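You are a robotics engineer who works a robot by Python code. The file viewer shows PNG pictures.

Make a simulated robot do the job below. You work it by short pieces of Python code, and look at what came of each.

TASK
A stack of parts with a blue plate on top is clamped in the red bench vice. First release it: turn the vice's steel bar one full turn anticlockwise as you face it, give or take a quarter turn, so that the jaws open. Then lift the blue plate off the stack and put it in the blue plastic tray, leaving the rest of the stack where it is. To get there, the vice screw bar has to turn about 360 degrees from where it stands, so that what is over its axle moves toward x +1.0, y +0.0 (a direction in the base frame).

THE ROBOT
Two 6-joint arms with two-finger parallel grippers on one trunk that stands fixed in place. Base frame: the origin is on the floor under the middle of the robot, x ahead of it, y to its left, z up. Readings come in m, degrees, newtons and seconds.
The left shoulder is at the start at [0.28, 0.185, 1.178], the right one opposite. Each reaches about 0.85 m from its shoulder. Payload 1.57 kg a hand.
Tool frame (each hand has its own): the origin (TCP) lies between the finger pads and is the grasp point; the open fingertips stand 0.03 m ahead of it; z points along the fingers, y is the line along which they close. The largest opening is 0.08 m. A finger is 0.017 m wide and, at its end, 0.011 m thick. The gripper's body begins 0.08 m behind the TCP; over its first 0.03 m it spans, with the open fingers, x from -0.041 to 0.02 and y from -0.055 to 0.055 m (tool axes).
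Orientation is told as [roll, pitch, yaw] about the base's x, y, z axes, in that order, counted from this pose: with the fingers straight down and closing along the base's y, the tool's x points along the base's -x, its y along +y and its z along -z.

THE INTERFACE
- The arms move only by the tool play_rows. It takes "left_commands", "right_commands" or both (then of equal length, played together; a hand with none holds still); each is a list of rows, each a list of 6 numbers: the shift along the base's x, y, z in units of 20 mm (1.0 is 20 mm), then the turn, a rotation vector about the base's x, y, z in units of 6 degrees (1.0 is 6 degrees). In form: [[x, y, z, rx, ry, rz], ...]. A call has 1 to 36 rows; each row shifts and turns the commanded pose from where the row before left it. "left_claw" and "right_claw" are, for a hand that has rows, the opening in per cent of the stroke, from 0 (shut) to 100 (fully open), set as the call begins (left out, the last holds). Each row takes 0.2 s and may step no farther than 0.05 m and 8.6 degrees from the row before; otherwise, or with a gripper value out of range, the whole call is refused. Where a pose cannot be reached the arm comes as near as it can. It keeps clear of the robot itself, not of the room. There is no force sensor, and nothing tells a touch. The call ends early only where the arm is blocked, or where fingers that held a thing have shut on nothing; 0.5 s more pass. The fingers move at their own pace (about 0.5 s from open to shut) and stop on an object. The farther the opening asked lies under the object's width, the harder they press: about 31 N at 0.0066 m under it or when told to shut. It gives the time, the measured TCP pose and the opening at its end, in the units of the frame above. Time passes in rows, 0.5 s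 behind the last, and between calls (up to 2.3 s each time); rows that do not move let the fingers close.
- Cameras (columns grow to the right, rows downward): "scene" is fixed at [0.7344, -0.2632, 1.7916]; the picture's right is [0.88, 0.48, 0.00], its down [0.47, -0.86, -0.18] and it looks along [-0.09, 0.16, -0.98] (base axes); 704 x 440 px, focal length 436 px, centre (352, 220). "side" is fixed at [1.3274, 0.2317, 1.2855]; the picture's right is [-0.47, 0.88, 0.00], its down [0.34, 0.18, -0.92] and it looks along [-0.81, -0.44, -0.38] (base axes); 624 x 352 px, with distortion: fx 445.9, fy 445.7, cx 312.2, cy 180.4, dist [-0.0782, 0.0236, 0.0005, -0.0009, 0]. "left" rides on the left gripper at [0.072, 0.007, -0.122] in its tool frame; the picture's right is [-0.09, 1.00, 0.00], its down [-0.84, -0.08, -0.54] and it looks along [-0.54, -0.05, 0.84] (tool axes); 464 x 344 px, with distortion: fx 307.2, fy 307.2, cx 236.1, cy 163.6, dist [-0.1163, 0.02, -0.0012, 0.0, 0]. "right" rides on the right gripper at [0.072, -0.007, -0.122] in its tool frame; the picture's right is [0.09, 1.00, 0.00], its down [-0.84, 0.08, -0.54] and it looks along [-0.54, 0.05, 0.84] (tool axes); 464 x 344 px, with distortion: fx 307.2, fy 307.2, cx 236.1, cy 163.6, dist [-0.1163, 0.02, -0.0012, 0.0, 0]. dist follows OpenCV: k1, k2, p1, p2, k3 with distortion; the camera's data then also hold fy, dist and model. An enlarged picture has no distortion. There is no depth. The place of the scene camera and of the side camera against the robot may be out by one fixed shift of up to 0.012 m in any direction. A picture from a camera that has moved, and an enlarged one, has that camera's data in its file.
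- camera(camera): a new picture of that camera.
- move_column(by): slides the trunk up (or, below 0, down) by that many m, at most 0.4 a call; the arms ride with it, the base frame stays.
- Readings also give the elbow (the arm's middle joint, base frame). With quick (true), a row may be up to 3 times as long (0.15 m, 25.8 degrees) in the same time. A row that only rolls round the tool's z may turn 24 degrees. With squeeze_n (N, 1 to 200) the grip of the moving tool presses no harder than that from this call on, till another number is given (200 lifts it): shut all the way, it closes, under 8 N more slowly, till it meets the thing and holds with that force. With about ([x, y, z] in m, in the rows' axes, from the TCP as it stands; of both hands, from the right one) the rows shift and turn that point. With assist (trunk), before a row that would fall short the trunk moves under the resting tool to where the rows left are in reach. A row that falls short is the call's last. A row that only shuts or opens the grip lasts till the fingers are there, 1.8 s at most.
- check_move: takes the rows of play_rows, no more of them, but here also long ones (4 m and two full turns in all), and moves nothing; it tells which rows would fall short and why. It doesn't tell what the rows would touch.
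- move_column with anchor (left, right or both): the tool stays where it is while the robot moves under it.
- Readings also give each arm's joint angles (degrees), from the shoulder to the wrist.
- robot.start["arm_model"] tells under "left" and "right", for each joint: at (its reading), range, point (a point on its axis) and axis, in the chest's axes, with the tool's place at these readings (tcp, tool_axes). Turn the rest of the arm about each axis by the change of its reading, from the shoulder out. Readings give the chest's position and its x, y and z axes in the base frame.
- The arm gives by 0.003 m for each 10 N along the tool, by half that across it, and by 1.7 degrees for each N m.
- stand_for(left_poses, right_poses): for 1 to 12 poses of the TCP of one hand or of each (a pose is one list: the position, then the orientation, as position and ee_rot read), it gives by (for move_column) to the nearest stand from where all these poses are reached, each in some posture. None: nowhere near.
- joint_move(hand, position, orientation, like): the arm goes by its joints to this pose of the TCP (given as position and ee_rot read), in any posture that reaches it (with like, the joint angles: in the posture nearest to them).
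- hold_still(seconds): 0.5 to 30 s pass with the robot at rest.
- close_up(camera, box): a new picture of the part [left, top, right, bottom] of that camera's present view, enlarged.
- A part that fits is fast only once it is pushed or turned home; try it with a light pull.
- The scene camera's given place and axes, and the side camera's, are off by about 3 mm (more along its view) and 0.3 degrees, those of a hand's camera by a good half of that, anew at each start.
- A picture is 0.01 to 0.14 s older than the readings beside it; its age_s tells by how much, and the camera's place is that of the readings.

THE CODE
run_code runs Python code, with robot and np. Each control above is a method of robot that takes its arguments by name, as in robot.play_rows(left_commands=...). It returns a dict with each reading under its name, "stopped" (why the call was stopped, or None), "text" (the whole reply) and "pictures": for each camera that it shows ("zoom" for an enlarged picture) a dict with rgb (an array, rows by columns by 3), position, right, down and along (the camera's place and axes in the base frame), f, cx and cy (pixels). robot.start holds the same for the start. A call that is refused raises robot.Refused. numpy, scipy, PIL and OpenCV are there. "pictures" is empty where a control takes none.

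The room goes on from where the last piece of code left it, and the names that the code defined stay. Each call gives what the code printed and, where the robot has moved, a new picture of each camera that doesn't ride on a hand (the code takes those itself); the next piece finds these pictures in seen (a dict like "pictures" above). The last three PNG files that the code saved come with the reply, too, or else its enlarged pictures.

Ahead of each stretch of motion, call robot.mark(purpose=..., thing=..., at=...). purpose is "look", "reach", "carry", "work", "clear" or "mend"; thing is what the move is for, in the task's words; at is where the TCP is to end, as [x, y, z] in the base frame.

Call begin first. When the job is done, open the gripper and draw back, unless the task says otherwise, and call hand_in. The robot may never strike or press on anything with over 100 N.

Request:
begin()

```text
The code runs in /workdir/runs/start0.
time: 0.0
left_position: [0.5902, 0.1477, 1.0946]
left_ee_rot: [0.0, 0.0, 0.0]
left_grip_width: 0.0801
left_joint angles: [-6.9, 8.0, 0.0, 126.6, 0.0, 45.4, 6.9]
left_elbow: [0.3586, 0.1743, 1.499]
right_position: [0.5227, -0.3113, 1.1046]
right_ee_rot: [0.1, 0.0, -0.1]
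right_grip_width: 0.0802
right_joint angles: [27.1, 0.7, 0.0, 133.2, 0.0, 46.2, -27.1]
right_elbow: [0.3139, -0.2039, 1.5053]
trunk travel left (down, up): [-0.773, 0.217]
chest position: [0.2804, -0.0007, 1.1777]
chest axes: [[1.0, 0.0, -0.0001], [0.0, 1.0, 0.0], [0.0001, 0.0, 1.0]]
at 0 s; pictures: scene, side
```

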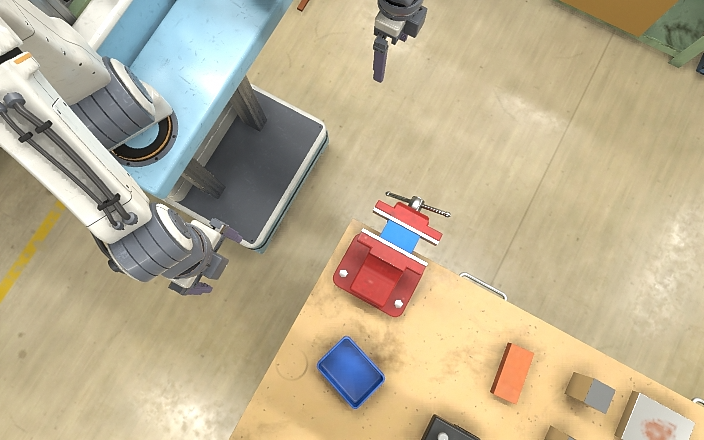

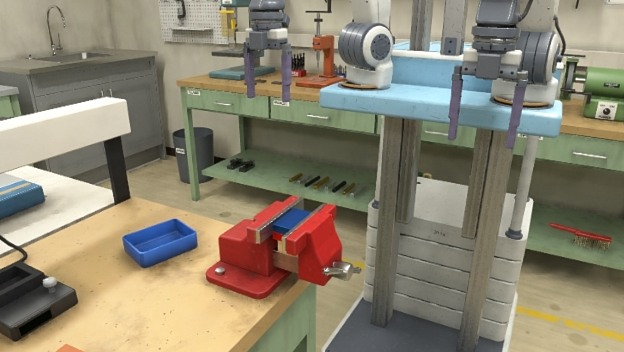

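```python
from PIL import Image
import json
print(robot.start.keys())
print(robot.start['text'])
print(json.dumps(robot.start['arm_model'],default=lambda o:np.asarray(o).tolist()))
for c,p in robot.start['pictures'].items():
    print(c,{k:v for k,v in p.items() if k!='rgb'})
z1=robot.close_up(camera='scene',box=[345,175,465,295]);print(z1['text'])
z2=robot.close_up(camera='side',box=[240,180,370,300]);print(z2['text'])
for n,z in (('z1',z1),('z2',z2)):
    p=z['pictures']['zoom']; print(p['rgb'].shape,{k:v for k,v in p.items() if k!='rgb'})
    Image.fromarray(p['rgb']).save(n+'.png')
```

```text
dict_keys(['stopped', 'text', 'time', 'left_position', 'left_ee_rot', 'left_grip_width', 'left_joint angles', 'left_elbow', 'right_position', 'right_ee_rot', 'right_grip_width', 'right_joint angles', 'right_elbow', 'trunk travel left (down, up)', 'chest position', 'chest axes', 'pictures', 'arm_model'])
time: 0.0
left_position: [0.5902, 0.1477, 1.0946]
left_ee_rot: [0.0, 0.0, 0.0]
left_grip_width: 0.0801
left_joint angles: [-6.9, 8.0, 0.0, 126.6, 0.0, 45.4, 6.9]
left_elbow: [0.3586, 0.1743, 1.499]
right_position: [0.5227, -0.3113, 1.1046]
right_ee_rot: [0.1, 0.0, -0.1]
right_grip_width: 0.0802
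right_joint angles: [27.1, 0.7, 0.0, 133.2, 0.0, 46.2, -27.1]
right_elbow: [0.3139, -0.2039, 1.5053]
trunk travel left (down, up): [-0.773, 0.217]
chest position: [0.2804, -0.0007, 1.1777]
chest axes: [[1.0, 0.0, -0.0001], [0.0, 1.0, 0.0], [0.0001, 0.0, 1.0]]
{"left": {"at": [-6.86, 7.96, 0.0, 126.6, 0.0, 45.43, 6.85], "range": [[-112.0, 112.0], [-18.0, 155.0], [0.0, 0.0], [2.0, 147.0], [-164.0, 164.0], [-115.0, 115.0], [-172.0, 172.0]], "point": [[-0.0001, 0.185, -0.0999], [-0.0001, 0.185, 0.0001], [0.0135, 0.1834, 0.0977], [0.08, 0.1754, 0.3206], [0.1707, 0.1645, 0.2805], [0.3109, 0.1476, 0.1415], [0.3109, 0.1476, 0.0715]], "axis": [[-0.0001, 0.0, 1.0], [0.1194, 0.9928, 0.0], [0.0, 0.0, 0.0], [0.1194, 0.9928, 0.0], [-0.7075, 0.0851, 0.7016], [0.1194, 0.9928, 0.0], [-0.0002, 0.0, 1.0]], "slides": [false, false, false, false, false, false, false], "tcp": [0.3109, 0.1476, -0.0835], "tool_axes": [[-1.0, 0.0001, -0.0002], [0.0001, 1.0, 0.0], [0.0002, 0.0, -1.0]]}, "right": {"at": [27.12, 0.67, 0.0, 133.16, 0.0, 46.16, -27.12], "range": [[-112.0, 112.0], [-18.0, 155.0], [0.0, 0.0], [2.0, 147.0], [-164.0, 164.0], [-115.0, 115.0], [-172.0, 172.0]], "point": [[-0.0001, -0.185, -0.0999], [-0.0001, -0.185, 0.0001], [0.0009, -0.1855, 0.0987], [0.0349, -0.2029, 0.3283], [0.1166, -0.2448, 0.2893], [0.2439, -0.3099, 0.1521], [0.2439, -0.3099, 0.0821]], "axis": [[0.0001, 0.0, -1.0], [0.4558, 0.8901, 0.0], [0.0, 0.0, 0.0], [0.4558, 0.8901, 0.0], [0.6421, -0.3289, -0.6925], [0.4558, 0.8901, 0.0], [0.0002, -0.0001, -1.0]], "slides": [false, false, false, false, false, false, false], "tcp": [0.2439, -0.31, -0.0729], "tool_axes": [[-1.0, -0.0001, -0.0002], [-0.0001, 1.0, -0.0001], [0.0002, -0.0001, -1.0]]}}
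scene {'position': array([ 0.7344, -0.2632,  1.7916]), 'right': array([0.877 , 0.4805, 0.    ]), 'down': array([ 0.4727, -0.8627, -0.1797]), 'along': array([-0.0863,  0.1576, -0.9837]), 'f': 435.9, 'cx': 352.0, 'cy': 220.0, 'age_s': 0.079}
right {'position': array([ 0.4516, -0.317 ,  1.2259]), 'right': array([-9.360e-02,  9.956e-01, -2.000e-04]), 'down': array([0.8368, 0.0788, 0.5419]), 'along': array([ 0.5395,  0.0505, -0.8404]), 'f': 307.2, 'cx': 236.1, 'cy': 163.6, 'fy': 307.2, 'dist': array([-0.1163,  0.02  , -0.0012,  0.    ,  0.    ]), 'model': 'radial', 'age_s': 0.03}
left {'position': array([0.5192, 0.1538, 1.2152]), 'right': array([9.270e-02, 9.957e-01, 4.000e-04]), 'down': array([ 0.8365, -0.0781,  0.5424]), 'along': array([ 0.5401, -0.0499, -0.8401]), 'f': 307.2, 'cx': 236.1, 'cy': 163.6, 'fy': 307.2, 'dist': array([-0.1163,  0.02  , -0.0012,  0.    ,  0.    ]), 'model': 'radial', 'age_s': 0.021}
side {'position': array([1.3274, 0.2317, 1.2855]), 'right': array([-0.4721,  0.8815,  0.    ]), 'down': array([ 0.336 ,  0.1799, -0.9245]), 'along': array([-0.815 , -0.4365, -0.3811]), 'f': 445.9, 'cx': 312.2, 'cy': 180.4, 'fy': 445.7, 'dist': array([-0.0782,  0.0236,  0.0005, -0.0009,  0.    ]), 'model': 'radial', 'age_s': 0.097}
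3.67 times; it has an f, cx and cy of its own
2.90 times; it has an f, cx and cy of its own
(440, 704, 3) {'position': array([ 0.7344, -0.2632,  1.7916]), 'right': array([0.877 , 0.4805, 0.    ]), 'down': array([ 0.4727, -0.8627, -0.1797]), 'along': array([-0.0863,  0.1576, -0.9837]), 'f': 1598.2, 'cx': 157.7, 'cy': 165.0, 'age_s': 0.079}
(350, 624, 3) {'position': array([1.3274, 0.2317, 1.2855]), 'right': array([-0.4721,  0.8815,  0.    ]), 'down': array([ 0.336 ,  0.1799, -0.9245]), 'along': array([-0.815 , -0.4365, -0.3811]), 'f': 1291.4, 'cx': 332.8, 'cy': 1.2, 'age_s': 0.097}
at 0 s; pictures: z1.png, z2.png
```

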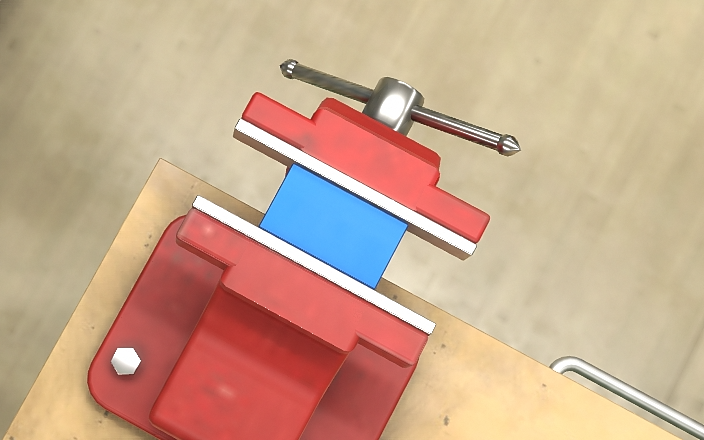

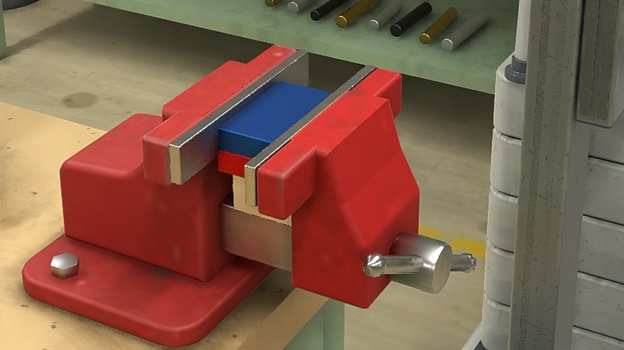

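```python
import cv2
Z={}
def cu(name,cam,box,up=1):
    z=robot.close_up(camera=cam,box=box); p=z['pictures']['zoom']; Z[name]=p
    im=Image.fromarray(p['rgb'])
    if up!=1: im=im.resize((im.width*up,im.height*up),Image.BICUBIC)
    im.save(name+'.png'); print(name,z['text'],p['rgb'].shape,p['f'],p['cx'],p['cy'])
    return p
cu('a','scene',[375,182,463,237],2)
cu('b','side',[300,240,390,291],2)
cu('c','side',[245,195,345,251],2)
```

```text
a 8.00 times; it has an f, cx and cy of its own (440, 704, 3) 3487.1 -184.0 304.0
b 6.77 times; it has an f, cx and cy of its own (350, 624, 3) 3020.4 88.0 -404.7
c 6.22 times; it has an f, cx and cy of its own (350, 624, 3) 2774.3 419.3 -90.8
at 0 s; pictures: a.png, b.png, c.png
```

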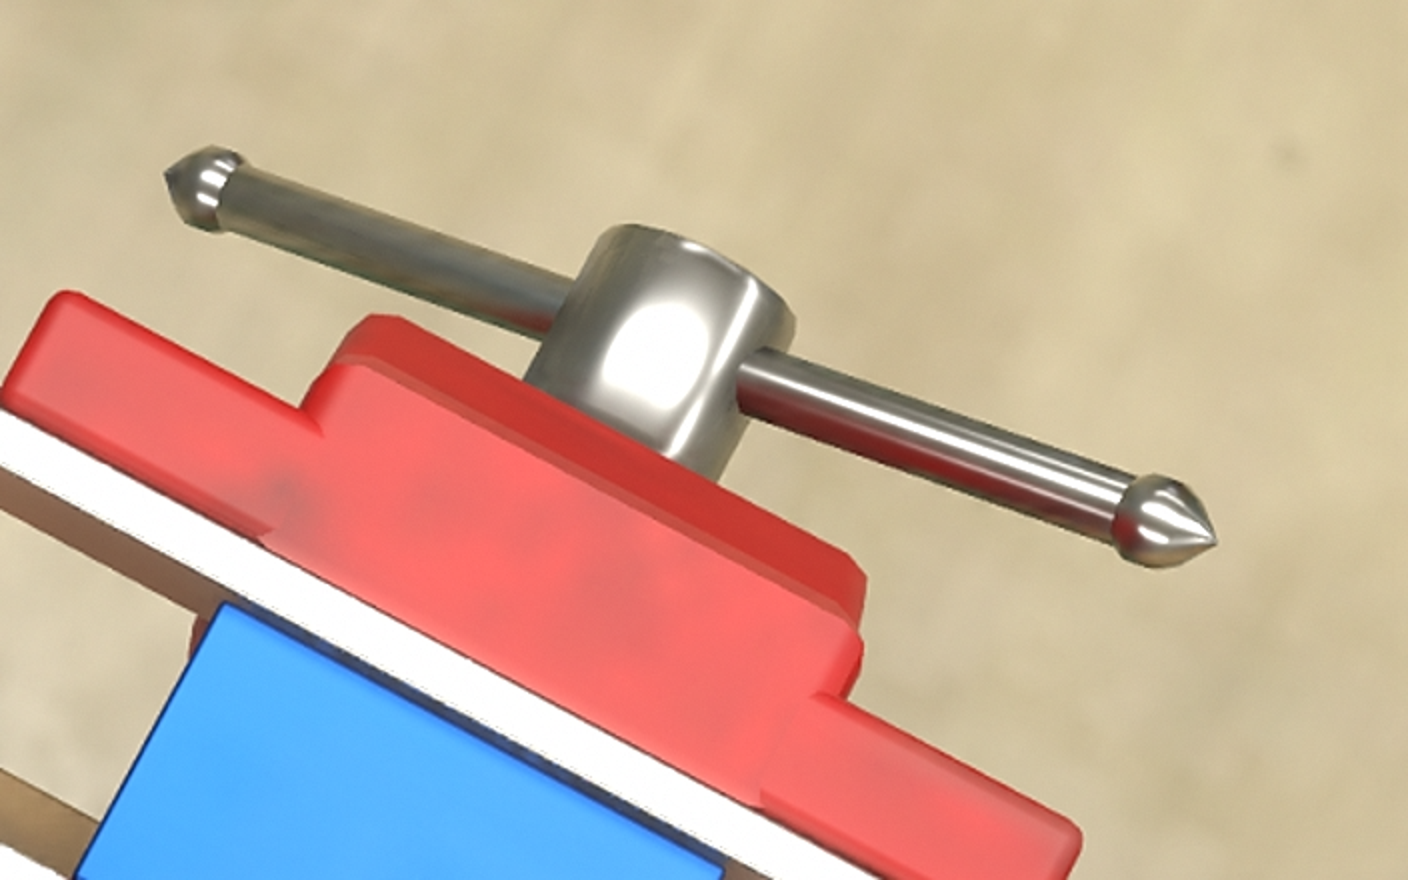

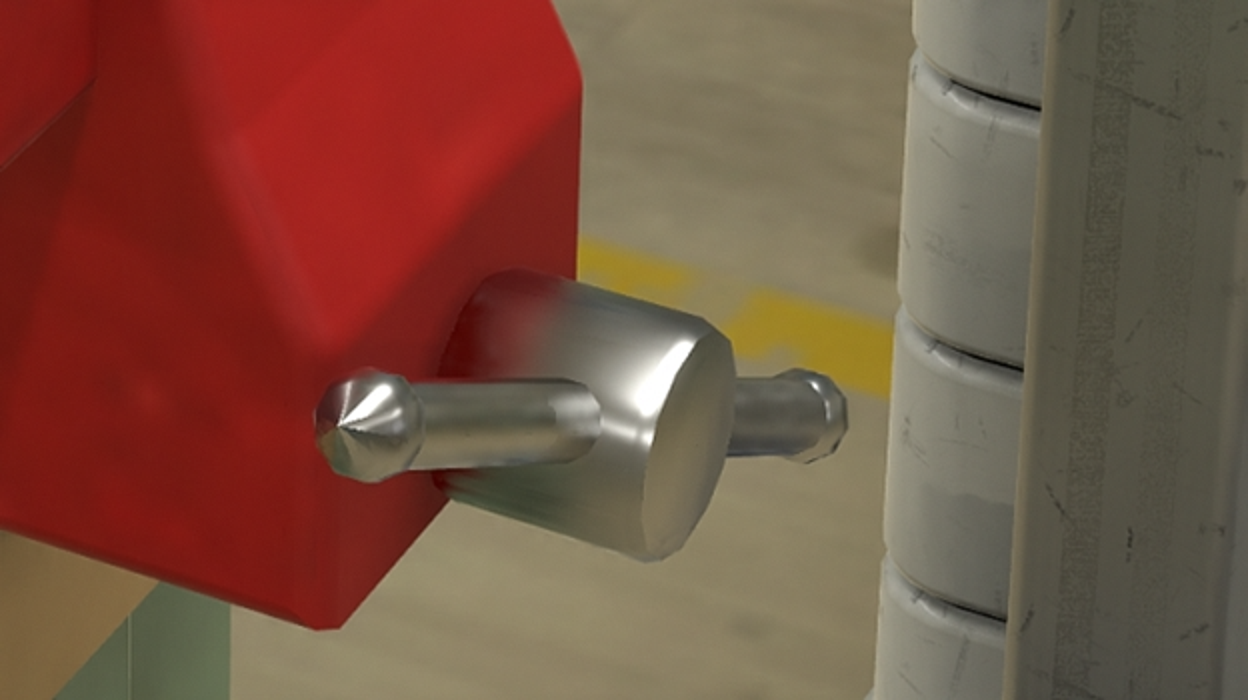

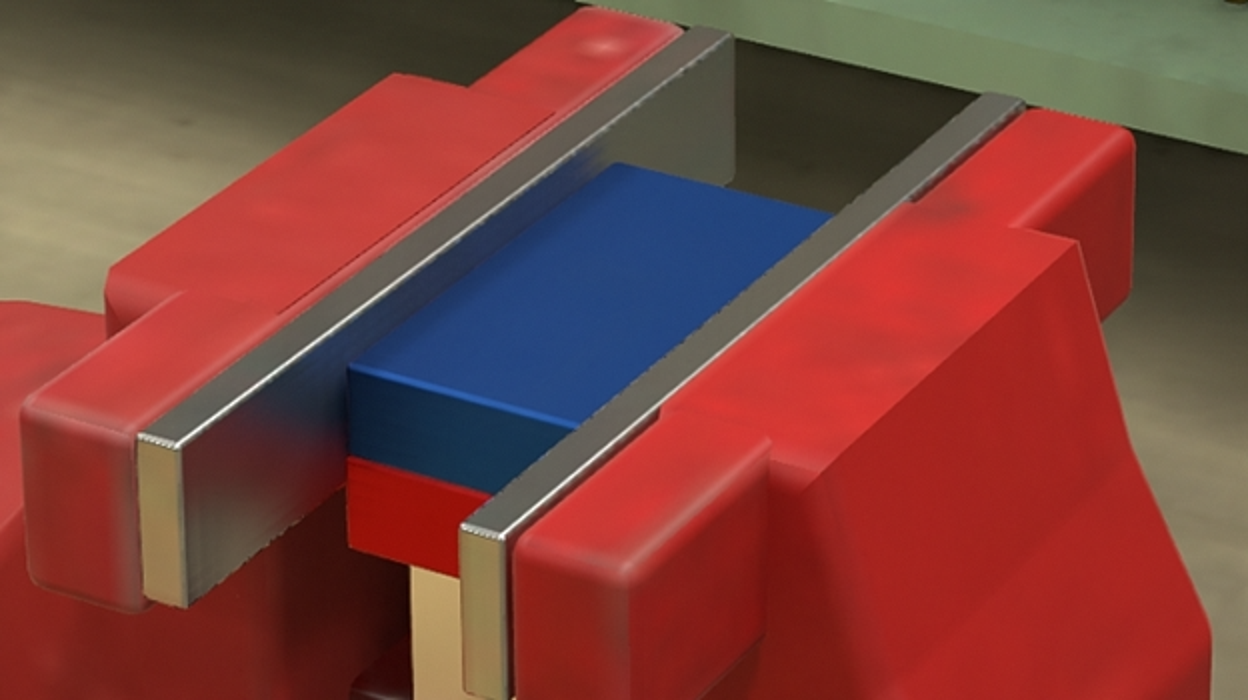

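```python
np.set_printoptions(precision=4,suppress=True,linewidth=150)
def ray(p,u,v,up=1):
    u=(u+0.5)/up-0.5; v=(v+0.5)/up-0.5
    if 'dist' in p and p['dist'] is not None:
        K=np.array([[p['f'],0,p['cx']],[0,p.get('fy',p['f']),p['cy']],[0,0,1]])
        x,y=cv2.undistortPoints(np.array([[[u,v]]],float),K,np.array(p['dist'],float))[0,0]
    else:
        x=(u-p['cx'])/p['f']; y=(v-p['cy'])/p['f']
    d=np.array(p['along'])+x*np.array(p['right'])+y*np.array(p['down'])
    return np.array(p['position'],float),d/np.linalg.norm(d)
def tri(*rs):
    A=np.zeros((3,3));b=np.zeros(3)
    for o,d in rs:
        M=np.eye(3)-np.outer(d,d);A+=M;b+=M@o
    X=np.linalg.solve(A,b)
    return X,[round(float(np.linalg.norm(np.cross(X-o,d))),4) for o,d in rs]
def onplane(r,ax,val):
    o,d=r; return o+d*(val-o[ax])/d[ax]
def proj(p,X,up=1):
    q=np.array(X)-p['position']; z=q@p['along']; x=q@p['right']/z; y=q@p['down']/z
    if 'dist' in p and p['dist'] is not None:
        k1,k2,p1,p2,k3=p['dist']; r2=x*x+y*y; s=1+k1*r2+k2*r2*r2
        x,y=x*s+2*p1*x*y+p2*(r2+2*x*x), y*s+p1*(r2+2*y*y)+2*p2*x*y
    return (np.array([p['f']*x+p['cx'],p.get('fy',p['f'])*y+p['cy']])+0.5)*up-0.5
Z['z1']=z1['pictures']['zoom'];Z['z2']=z2['pictures']['zoom']
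print('tip +x',tri(ray(Z['a'],1217,543,2),ray(Z['b'],340,427,2)))
print('ball +x',tri(ray(Z['a'],1160,521,2),ray(Z['b'],368,425,2)))
print('ball -x',tri(ray(Z['a'],208,188,2),ray(Z['b'],803,416,2)))
print('fixed jaw +x inner top',tri(ray(Z['z1'],436,324),ray(Z['c'],180,446,2)))
print('fixed jaw -x inner top',tri(ray(Z['z1'],198,196),ray(Z['c'],732,35,2)))
print('mov jaw +x inner top',tri(ray(Z['z1'],472,256),ray(Z['c'],461,526,2)))
print('mov jaw -x inner top',tri(ray(Z['z1'],235,129),ray(Z['c'],986,92,2)))
print('plate +x,-y',tri(ray(Z['z1'],376,289),ray(Z['c'],349,367,2)))
print('plate -x,-y',tri(ray(Z['z1'],260,227),ray(Z['c'],614,162,2)))
cu('d','scene',[340,20,452,90],2)
cu('e','side',[420,70,560,170],2)
cu('f','side',[220,35,320,110],2)
```

```text
tip +x (array([ 0.8309, -0.0157,  0.9117]), [0.0014, 0.0014])
ball +x (array([ 0.8237, -0.0156,  0.9077]), [0.0012, 0.0012])
ball -x (array([ 0.6919, -0.016 ,  0.8308]), [0.0012, 0.0012])
fixed jaw +x inner top (array([ 0.8287, -0.1309,  0.9488]), [0.0019, 0.0019])
fixed jaw -x inner top (array([ 0.6865, -0.1311,  0.9476]), [0.0016, 0.0016])
mov jaw +x inner top (array([ 0.8292, -0.0895,  0.9487]), [0.0019, 0.0019])
mov jaw -x inner top (array([ 0.6866, -0.0894,  0.9477]), [0.0015, 0.0015])
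plate +x,-y (array([ 0.793 , -0.1289,  0.9436]), [0.0017, 0.0017])
plate -x,-y (array([ 0.7234, -0.1293,  0.9433]), [0.0015, 0.0015])
d 6.29 times; it has an f, cx and cy of its own (440, 704, 3) 2739.8 75.4 1257.1
e 3.39 times; it has an f, cx and cy of its own (350, 624, 3) 1511.4 -304.4 385.5
f 4.57 times; it has an f, cx and cy of its own (350, 624, 3) 2039.7 507.0 673.1
at 0 s; pictures: d.png, e.png, f.png
```

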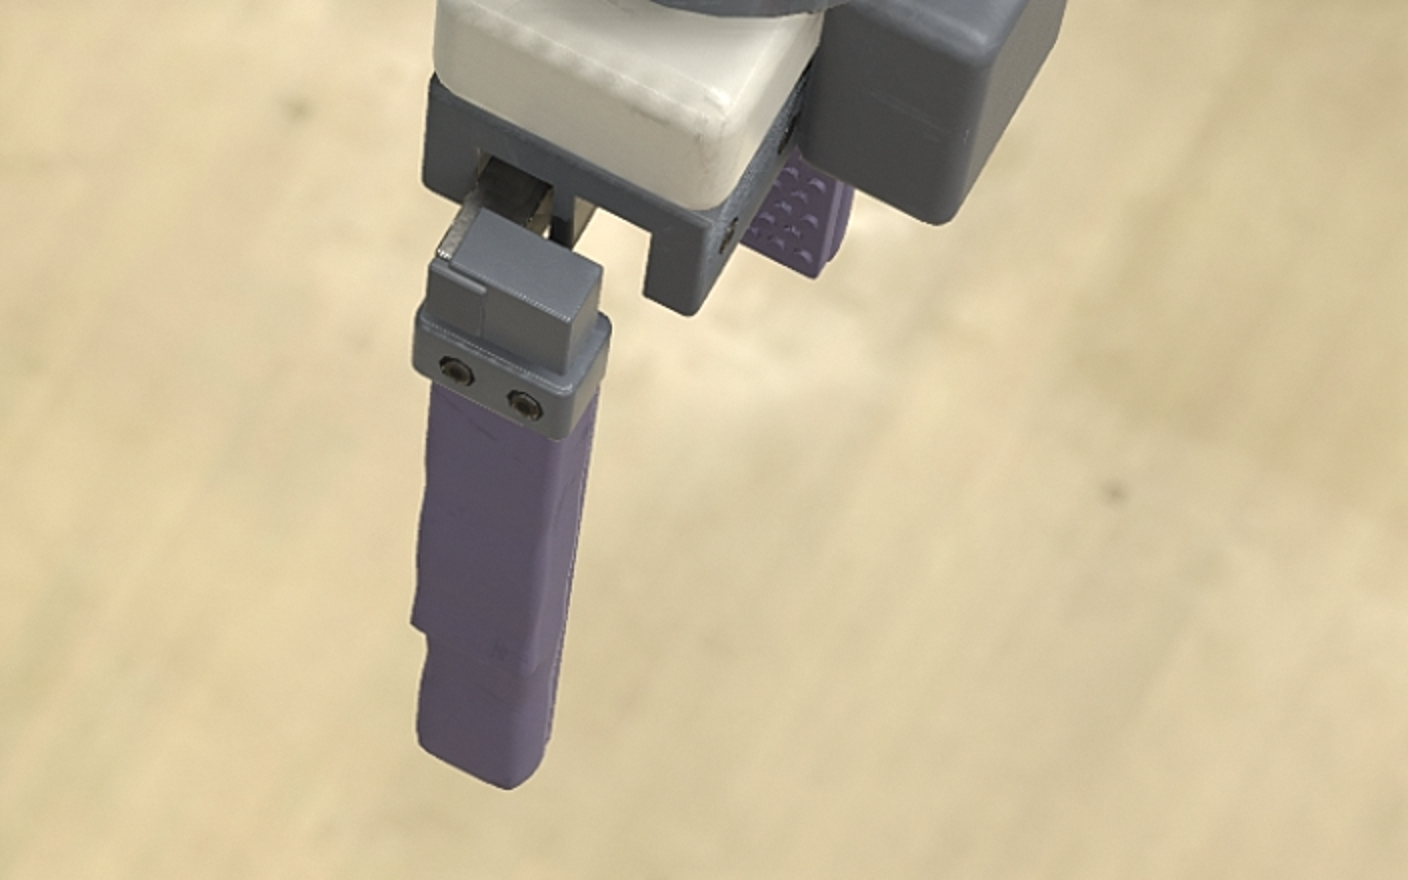

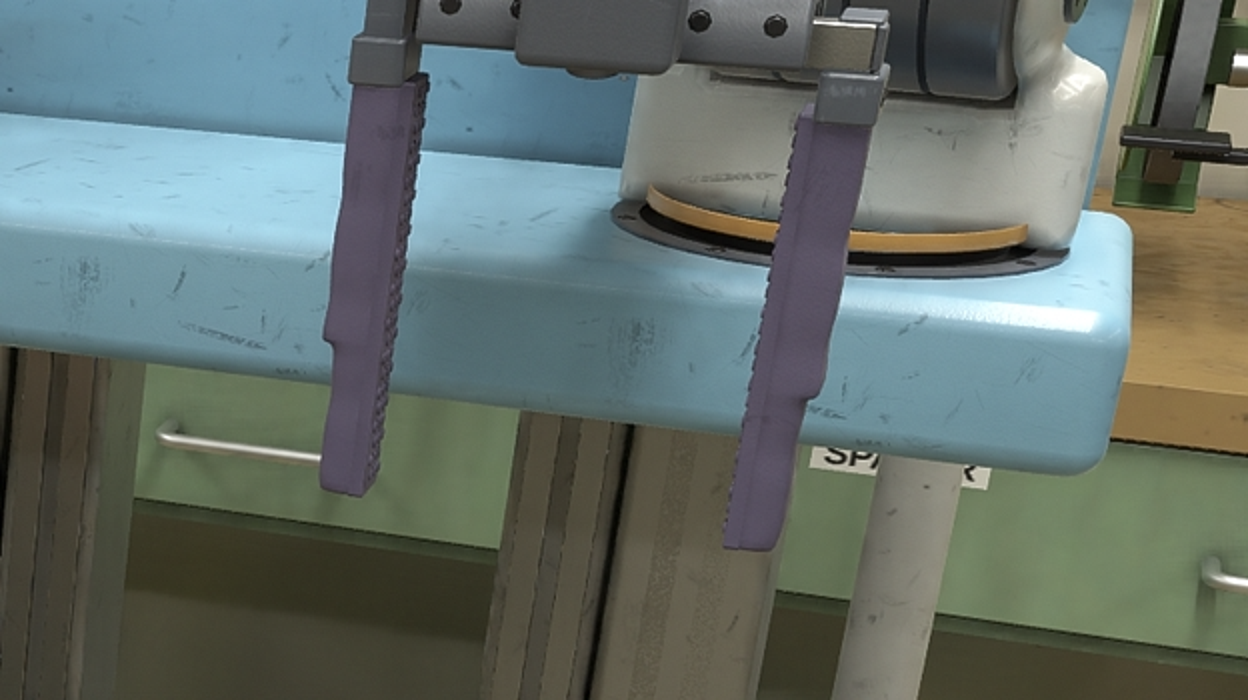

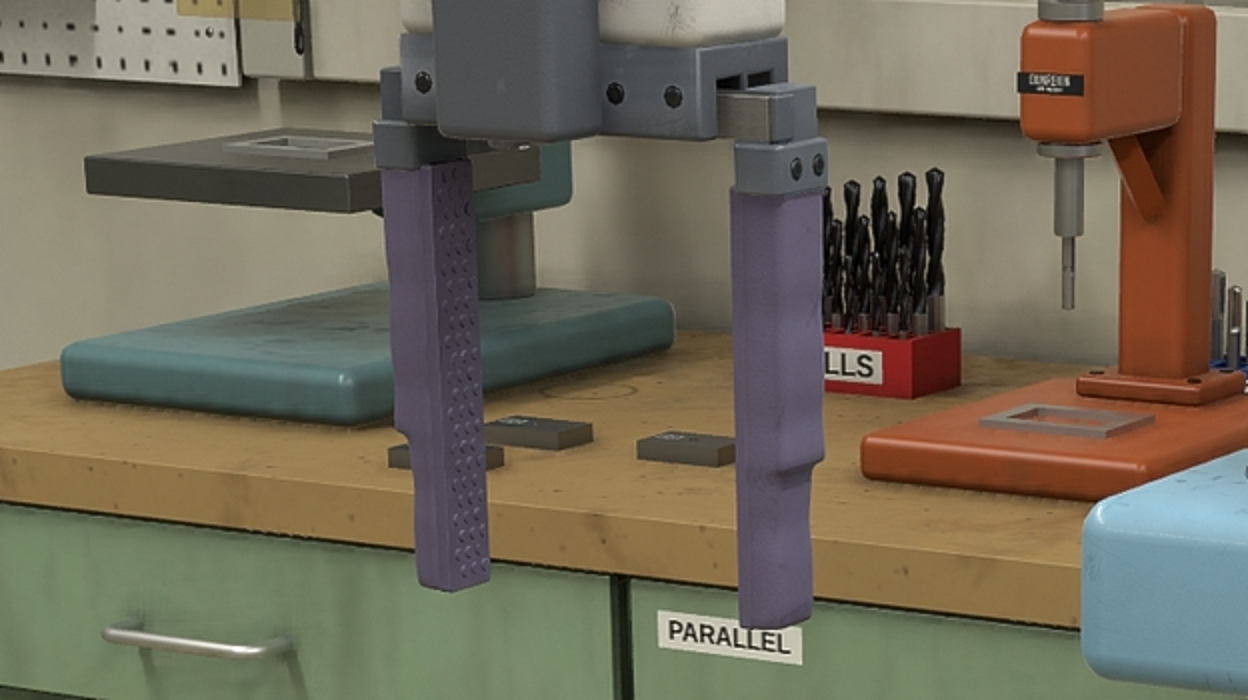

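```python
print(tri(ray(Z['d'],819,278,2),ray(Z['e'],724,548,2)),'true',[0.5987,0.1877,1.0646])
obs=[('d',819,278,[0.5987,0.1877,1.0646]),('e',724,548,[0.5987,0.1877,1.0646]),('e',363,497,[0.5987,0.1077,1.0646]),('f',453,592,[0.5312,-0.3514,1.0746]),('f',490,581,[0.5142,-0.3514,1.0746]),('f',739,624,[0.5312,-0.2712,1.0746])]
for n,u,v,X in obs:
    o,d=ray(Z[n],u,v,2); X=np.array(X); c=o+d*((X-o)@d); print(n,proj(Z[n],X,2),(u,v),'true-seen',X-c)
cu('g','scene',[150,205,270,305],2)
cu('h','scene',[300,325,400,420],2)
L=robot.camera(camera='left')['pictures']['left'];Rr=robot.camera(camera='right')['pictures']['right']
Image.fromarray(np.hstack([L['rgb'],Rr['rgb']])).resize((464*3,int(344*1.5)),Image.BICUBIC).save('hands.png')
```

```text
(array([0.5973, 0.1889, 1.0675]), [0.0001, 0.0001]) true [0.5987, 0.1877, 1.0646]
d [821.885  300.0202] (819, 278) true-seen [ 0.0017 -0.002  -0.0015]
e [714.9233 561.0873] (724, 548) true-seen [ 0.001  -0.0013 -0.0031]
e [360.6837 511.7067] (363, 497) true-seen [ 0.001   0.0001 -0.0035]
f [441.7892 610.9077] (453, 592) true-seen [ 0.0025 -0.0018 -0.0043]
f [482.5597 597.7698] (490, 581) true-seen [ 0.0018 -0.0012 -0.0039]
f [724.6217 645.7935] (739, 624) true-seen [ 0.0027 -0.0024 -0.0049]
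g 4.40 times; it has an f, cx and cy of its own (440, 704, 3) 1917.9 976.8 66.0
h 4.63 times; it has an f, cx and cy of its own (440, 704, 3) 2018.8 361.3 -486.3
at 0 s; pictures: g.png, h.png, hands.png
```

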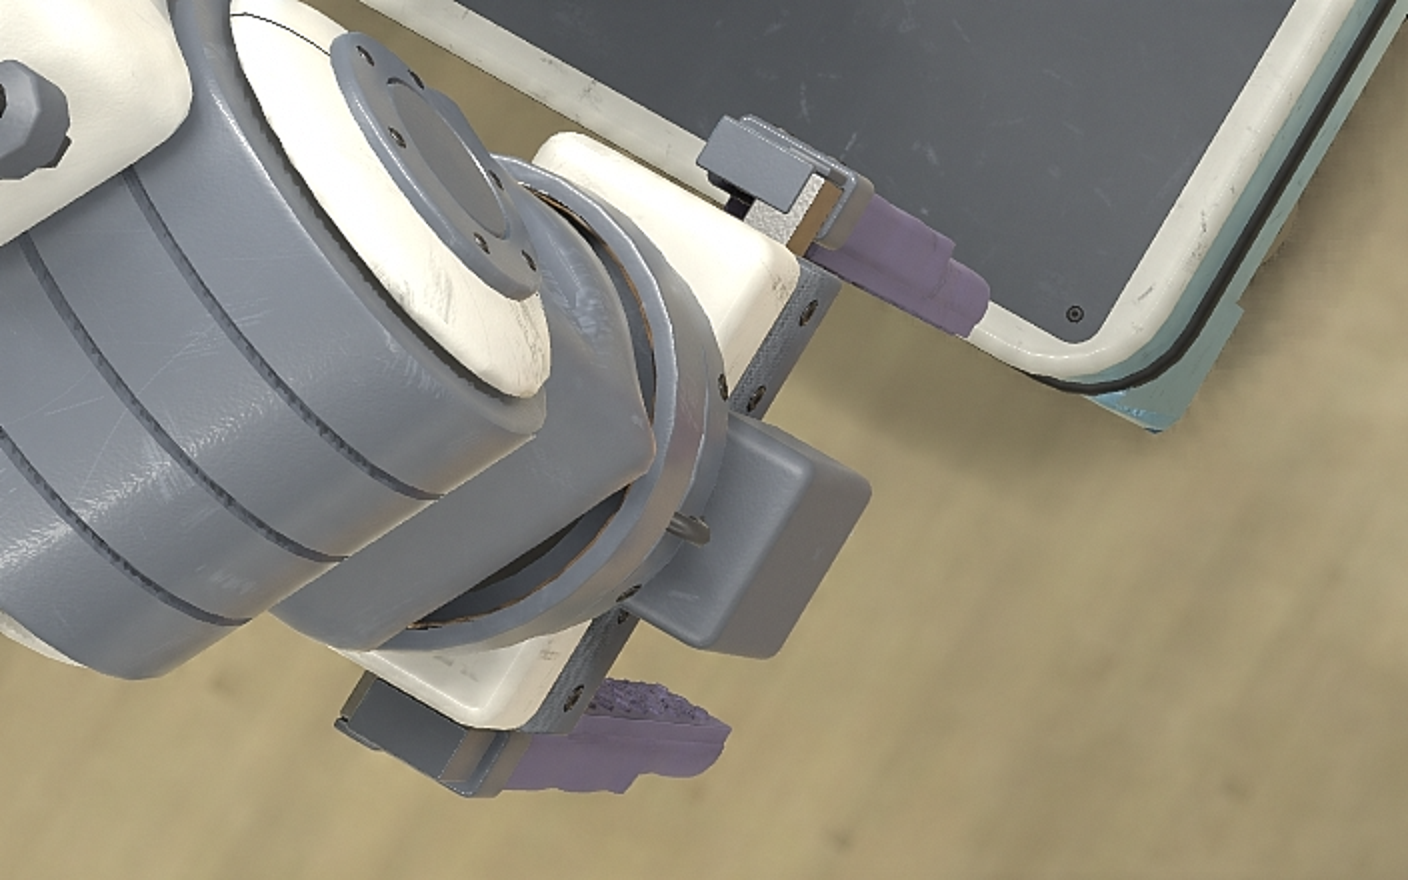

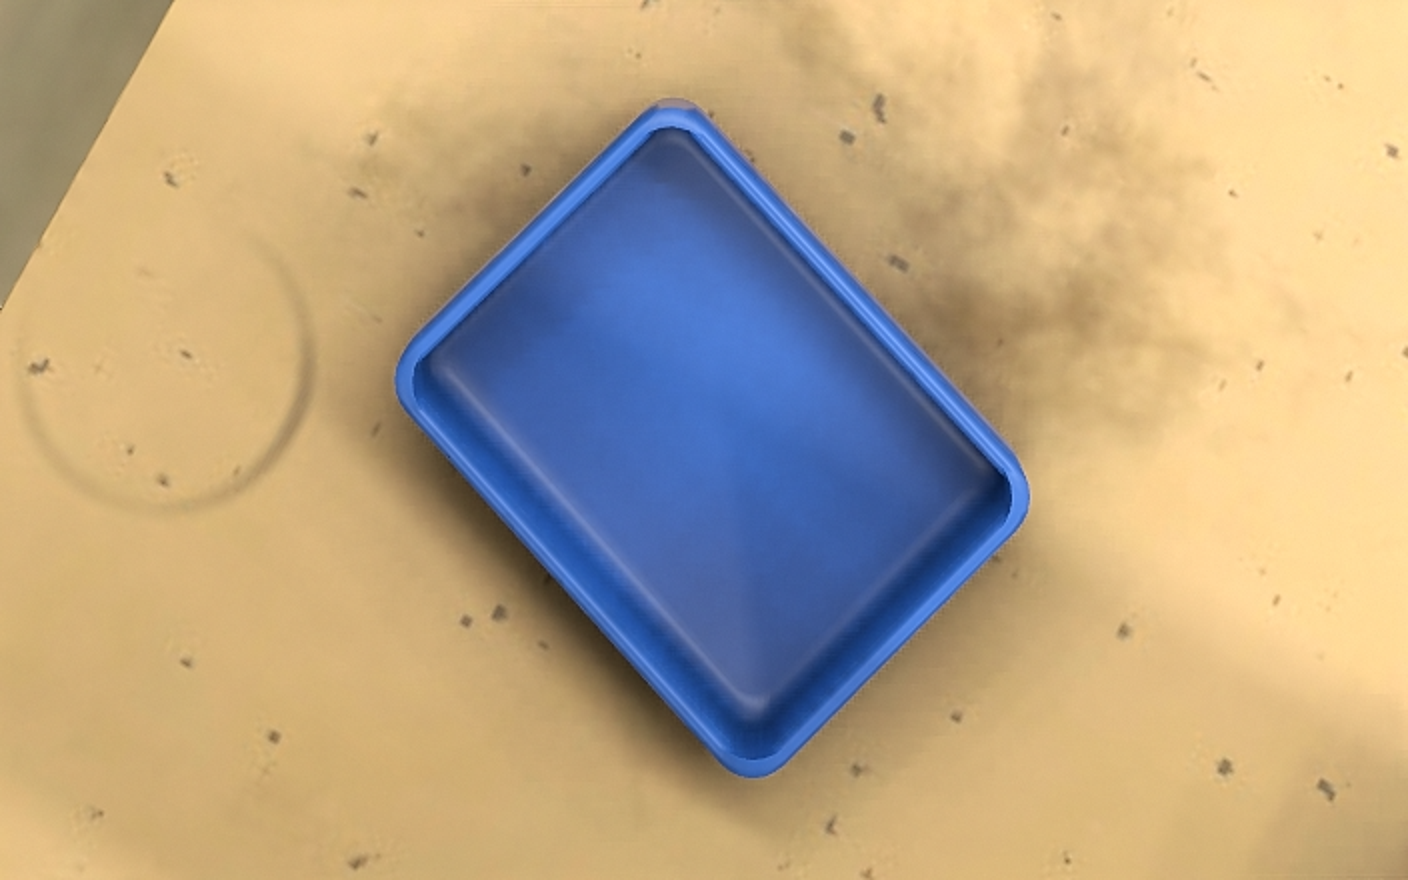

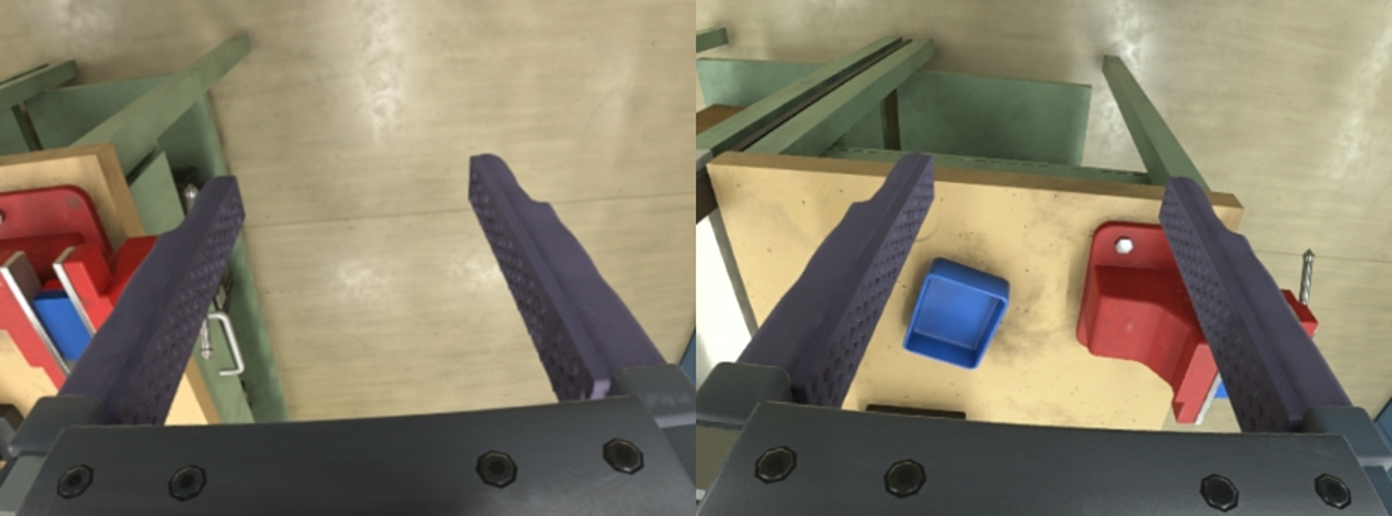

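```python
cu('l1','left',[0,110,180,250],3)
cu('r1','right',[250,135,440,290],3)
cu('s1','side',[105,200,245,290],2)
```

```text
l1 2.29 times; it has an f, cx and cy of its own (348, 464, 3) 704.1 590.8 131.8
r1 2.09 times; it has an f, cx and cy of its own (348, 464, 3) 641.2 -12.4 62.5
s1 3.80 times; it has an f, cx and cy of its own (350, 624, 3) 1694.0 840.9 -74.5
at 0 s; pictures: l1.png, r1.png, s1.png
```

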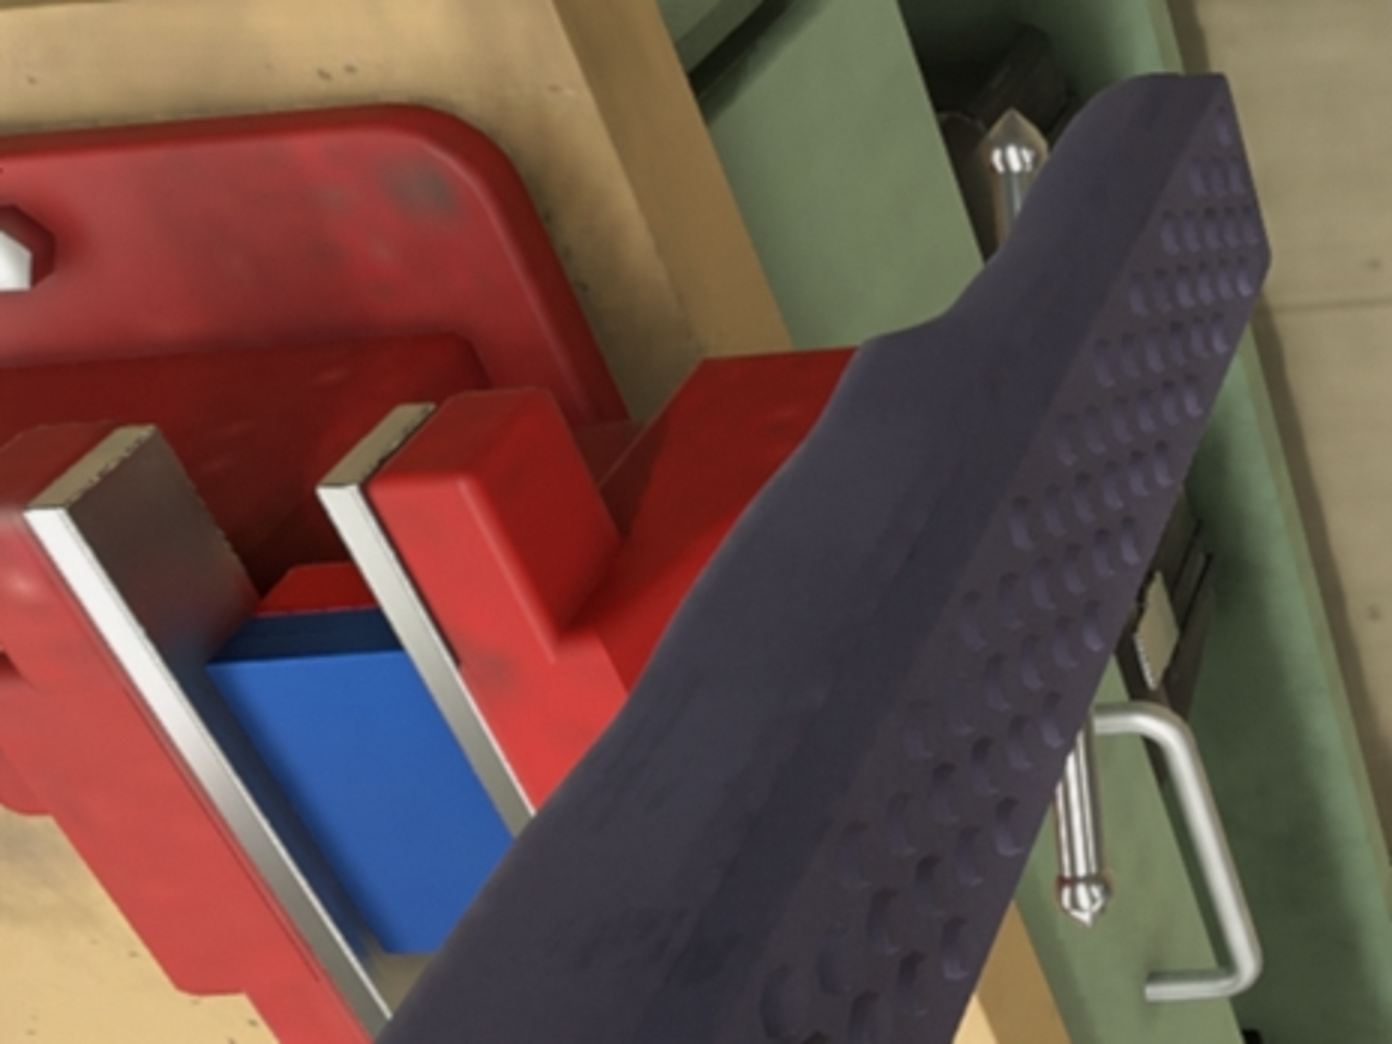

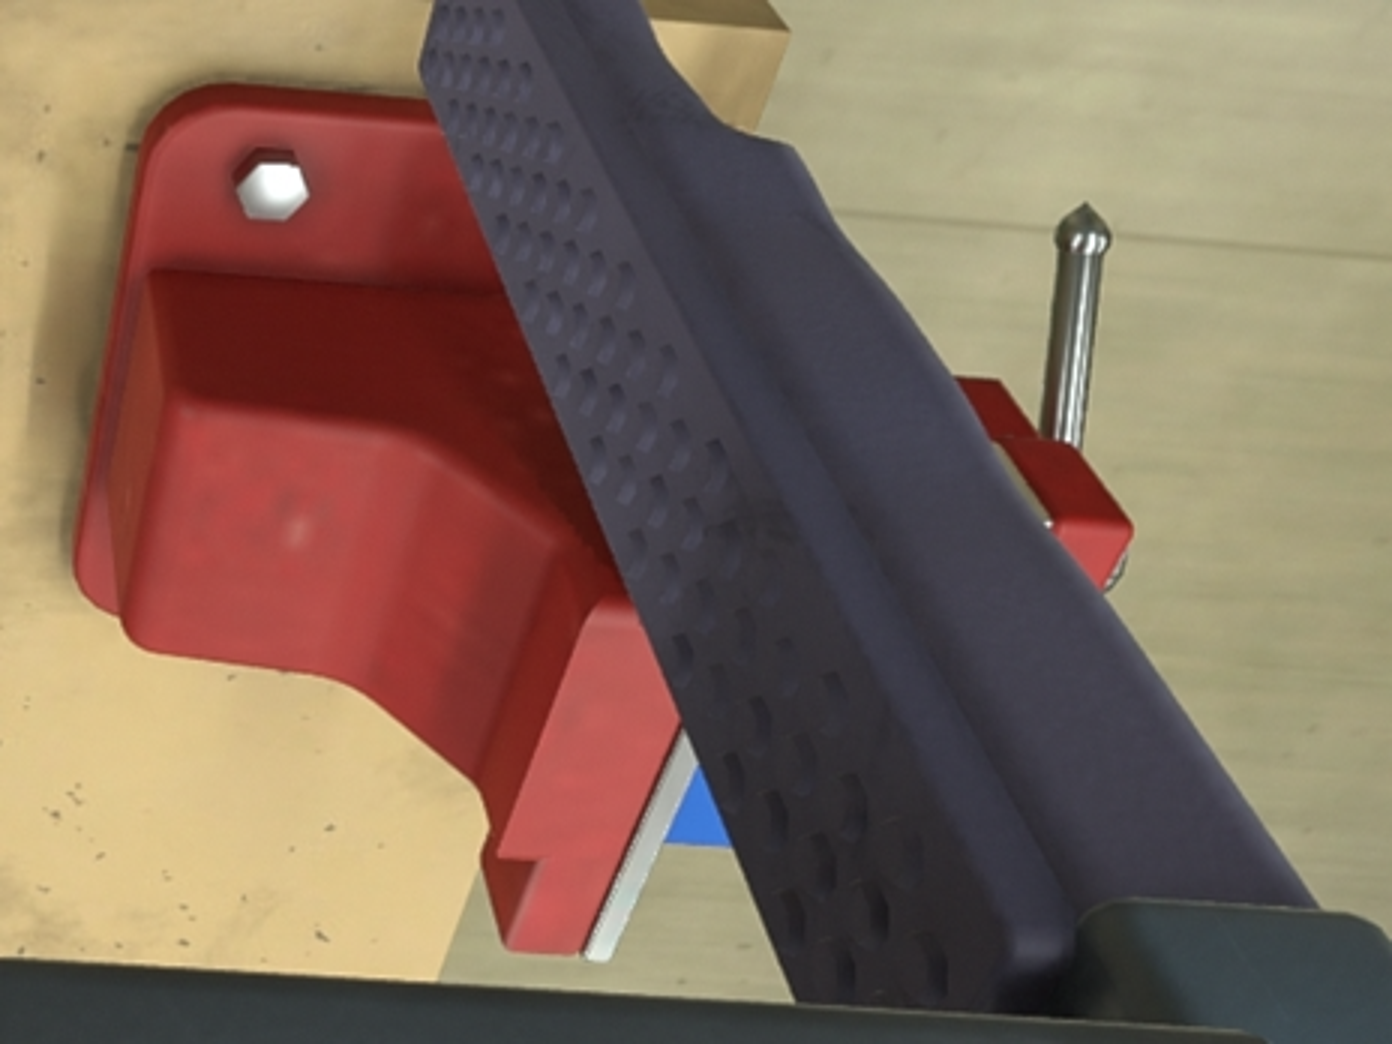

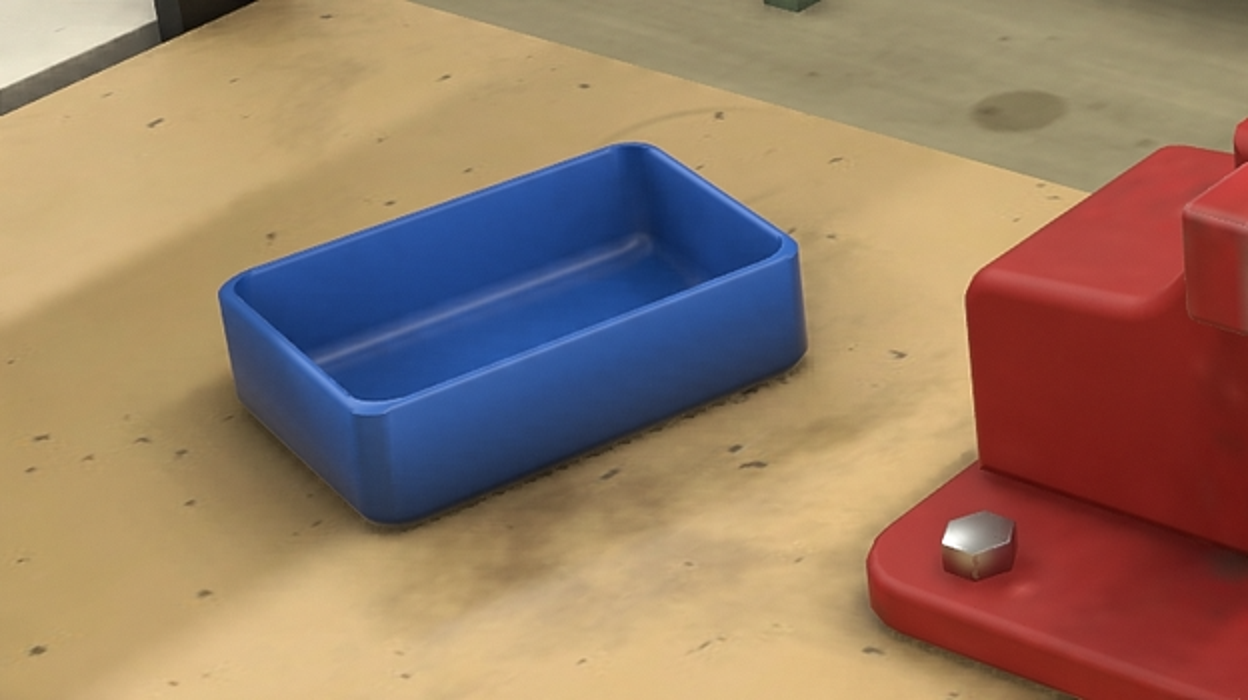

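```python
from scipy.spatial.transform import Rotation as Rot
from scipy.optimize import least_squares
camof={'z1':'scene','a':'scene','d':'scene','g':'scene','h':'scene','z2':'side','b':'side','c':'side','e':'side','f':'side','s1':'side','l1':'left','r1':'right'}
upof={'z1':1,'z2':1,'l1':3,'r1':3}
OBS={
'tipP':[('a',1217,543),('b',340,427),('l1',1087,926)],
'tipM':[('a',164,175),('l1',1011,107),('r1',1086,201)],
'ballP':[('a',1160,521),('b',368,425),('l1',1083,892)],
'ballM':[('a',208,188),('b',803,416),('r1',1083,236)],
'fjP':[('z1',436,324),('c',180,446),('r1',610,961)],
'fjM':[('z1',198,196),('c',732,35),('l1',63,511)],
'mjP':[('z1',472,256),('c',461,526)],
'mjM':[('z1',235,129),('c',986,92),('l1',318,488)],
'plPm':[('z1',376,289),('c',349,367),('l1',388,953)],
'plMm':[('z1',260,227),('c',614,162),('l1',208,661)],
'tabc':[('z1',160,158),('r1',790,30)],
'trayA':[('h',404,382),('s1',634,145)],
'trayB':[('h',674,115),('s1',791,243)],
'trayC':[('h',1021,497),('s1',370,406)],
'trayD':[('h',753,768),('s1',227,288)],
'sp1':[('h',899,263),('s1',610,474)],
'sp2':[('h',186,355),('s1',719,116)],
}
KN=[('d',819,278,[0.5987,0.1877,1.0646]),('e',724,548,[0.5987,0.1877,1.0646]),('e',363,497,[0.5987,0.1077,1.0646]),('f',453,592,[0.5312,-0.3514,1.0746]),('f',490,581,[0.5142,-0.3514,1.0746]),('f',739,624,[0.5312,-0.2712,1.0746]),('g',732,728,[0.5312,-0.3514,1.0746]),('g',967,337,[0.5312,-0.2712,1.0746])]
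del OBS['sp1'],OBS['sp2']
cams=['scene','side','left','right']
def corr(p,c,x):
    i=cams.index(c); dt=x[3+6*i:6+6*i].copy(); R=Rot.from_rotvec(x[6+6*i:9+6*i]).as_matrix()
    A=np.array([p['right'],p['down'],p['along']]).T
    q=dict(p); q['position']=p['position']+A@dt+(x[:3] if i<2 else 0); B=A@R
    q['right'],q['down'],q['along']=B.T
    return q
def BA():
    names=list(OBS)
    X0=[tri(*[ray(Z[n],u,v,upof.get(n,2)) for n,u,v in OBS[k]])[0] for k in names]
    def res(x):
        r=list(x[:3]/0.006)
        for i in range(4):
            s=1 if i<2 else 0.55
            r+=list(x[3+6*i:6+6*i]/(np.array([0.002,0.002,0.004])*s))+list(x[6+6*i:9+6*i]/(np.radians(0.22)*s))
        C={n:corr(Z[n],camof[n],x) for n in camof}
        for j,k in enumerate(names):
            X=x[27+3*j:30+3*j]
            for n,u,v in OBS[k]:
                o,d=ray(C[n],u,v,upof.get(n,2)); r+=list(np.cross(X-o,d)/0.0005)
        for n,u,v,X in KN:
            o,d=ray(C[n],u,v,upof.get(n,2)); r+=list(np.cross(np.array(X)-o,d)/0.0009)
        return np.array(r)
    s=least_squares(res,np.r_[np.zeros(27),np.ravel(X0)],loss='soft_l1',x_scale=0.001)
    x=s.x; P={k:x[27+3*j:30+3*j] for j,k in enumerate(names)}
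    print('shift',x[:3]);print(x[3:27].reshape(4,6))
    for k in names: print(k,P[k],[round(float(np.linalg.norm(np.cross(P[k]-o,d))),4) for o,d in [ray(corr(Z[n],camof[n],x),u,v,upof.get(n,2)) for n,u,v in OBS[k]]])
    print([round(float(np.linalg.norm(np.cross(np.array(X)-ray(corr(Z[n],camof[n],x),u,v,upof.get(n,2))[0],ray(corr(Z[n],camof[n],x),u,v,upof.get(n,2))[1]))),4) for n,u,v,X in KN])
    return x,P
XC,P=BA()
def cr(n,u,v): return ray(corr(Z[n],camof[n],XC),u,v,upof.get(n,2))
c=(P['tipP']+P['tipM'])/2; d=P['tipP']-P['tipM']; print(c,(P['ballP']+P['ballM'])/2,d,np.linalg.norm(d),np.degrees(np.arctan2(d[2],d[0])))
print('hub face centre',onplane(cr('b',688,447),0,c[0]),'top',onplane(cr('b',712,331),1,onplane(cr('b',688,447),0,c[0])[1]),onplane(cr('b',655,561),1,onplane(cr('b',688,447),0,c[0])[1]))
print('hub edges',onplane(cr('a',565,300),2,c[2]),onplane(cr('a',750,420),2,c[2]))
print('bar width',onplane(cr('a',950,412),2,c[2]+0.02)-onplane(cr('a',927,480),2,c[2]+0.02))
xp=P['plPm'][0]
for v in (367,456,549): print(onplane(cr('c',348,v),0,xp))
print('tray bottom',onplane(cr('s1',388,524),0,P['trayC'][0]+0.002))
```

```text
shift [ 0.0014 -0.0012 -0.0036]
[[-0.0002 -0.0005  0.0048  0.0023  0.002  -0.001 ]
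 [-0.0008 -0.0002 -0.0015 -0.0009  0.0004 -0.0022]
 [ 0.0007 -0.0002  0.0009  0.0007  0.0014 -0.0008]
 [-0.0002 -0.0002  0.0017  0.0002 -0.0012 -0.0011]]
tipP [ 0.8323 -0.0155  0.9081] [0.0001, 0.0001, 0.0001]
tipM [ 0.6872 -0.0154  0.823 ] [0.0002, 0.0, 0.0002]
ballP [ 0.8255 -0.0154  0.9046] [0.0005, 0.0003, 0.0003]
ballM [ 0.6941 -0.0155  0.8279] [0.0002, 0.0002, 0.0002]
fjP [ 0.8305 -0.1306  0.945 ] [0.0001, 0.0003, 0.0002]
fjM [ 0.689  -0.1306  0.9446] [0.0003, 0.0002, 0.0003]
mjP [ 0.8308 -0.0892  0.9451] [0.0003, 0.0003]
mjM [ 0.6888 -0.0891  0.9445] [0.0001, 0.0001, 0.0001]
plPm [ 0.7947 -0.1287  0.94  ] [0.0002, 0.0001, 0.0003]
plMm [ 0.7252 -0.129   0.9394] [0.0004, 0.0004, 0.0005]
tabc [ 0.65   -0.1011  0.8173] [0.0, 0.0]
trayA [ 0.7383 -0.4113  0.8543] [0.0002, 0.0002]
trayB [ 0.7629 -0.3328  0.8567] [0.0001, 0.0001]
trayC [ 0.8689 -0.3674  0.8555] [0.0001, 0.0001]
trayD [ 0.8445 -0.4451  0.8539] [0.0002, 0.0002]
[0.0005, 0.0002, 0.0016, 0.0001, 0.0009, 0.0011, 0.0006, 0.0013]
[ 0.7598 -0.0154  0.8655] [ 0.7598 -0.0155  0.8663] [ 0.1451 -0.0002  0.085 ] 0.16822420906246532 30.369355547485664
hub face centre [ 0.7598 -0.0048  0.8656] top [ 0.7537 -0.0048  0.8785] [ 0.7686 -0.0048  0.8547]
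hub edges [ 0.745  -0.0158  0.8655] [ 0.7745 -0.0185  0.8655]
bar width [-0.0015  0.0096  0.    ]
[ 0.7947 -0.1287  0.9399]
[ 0.7947 -0.1292  0.9266]
[ 0.7947 -0.1297  0.9125]
tray bottom [ 0.8709 -0.3657  0.8244]
at 0 s; pictures: none, as the robot has not moved
```

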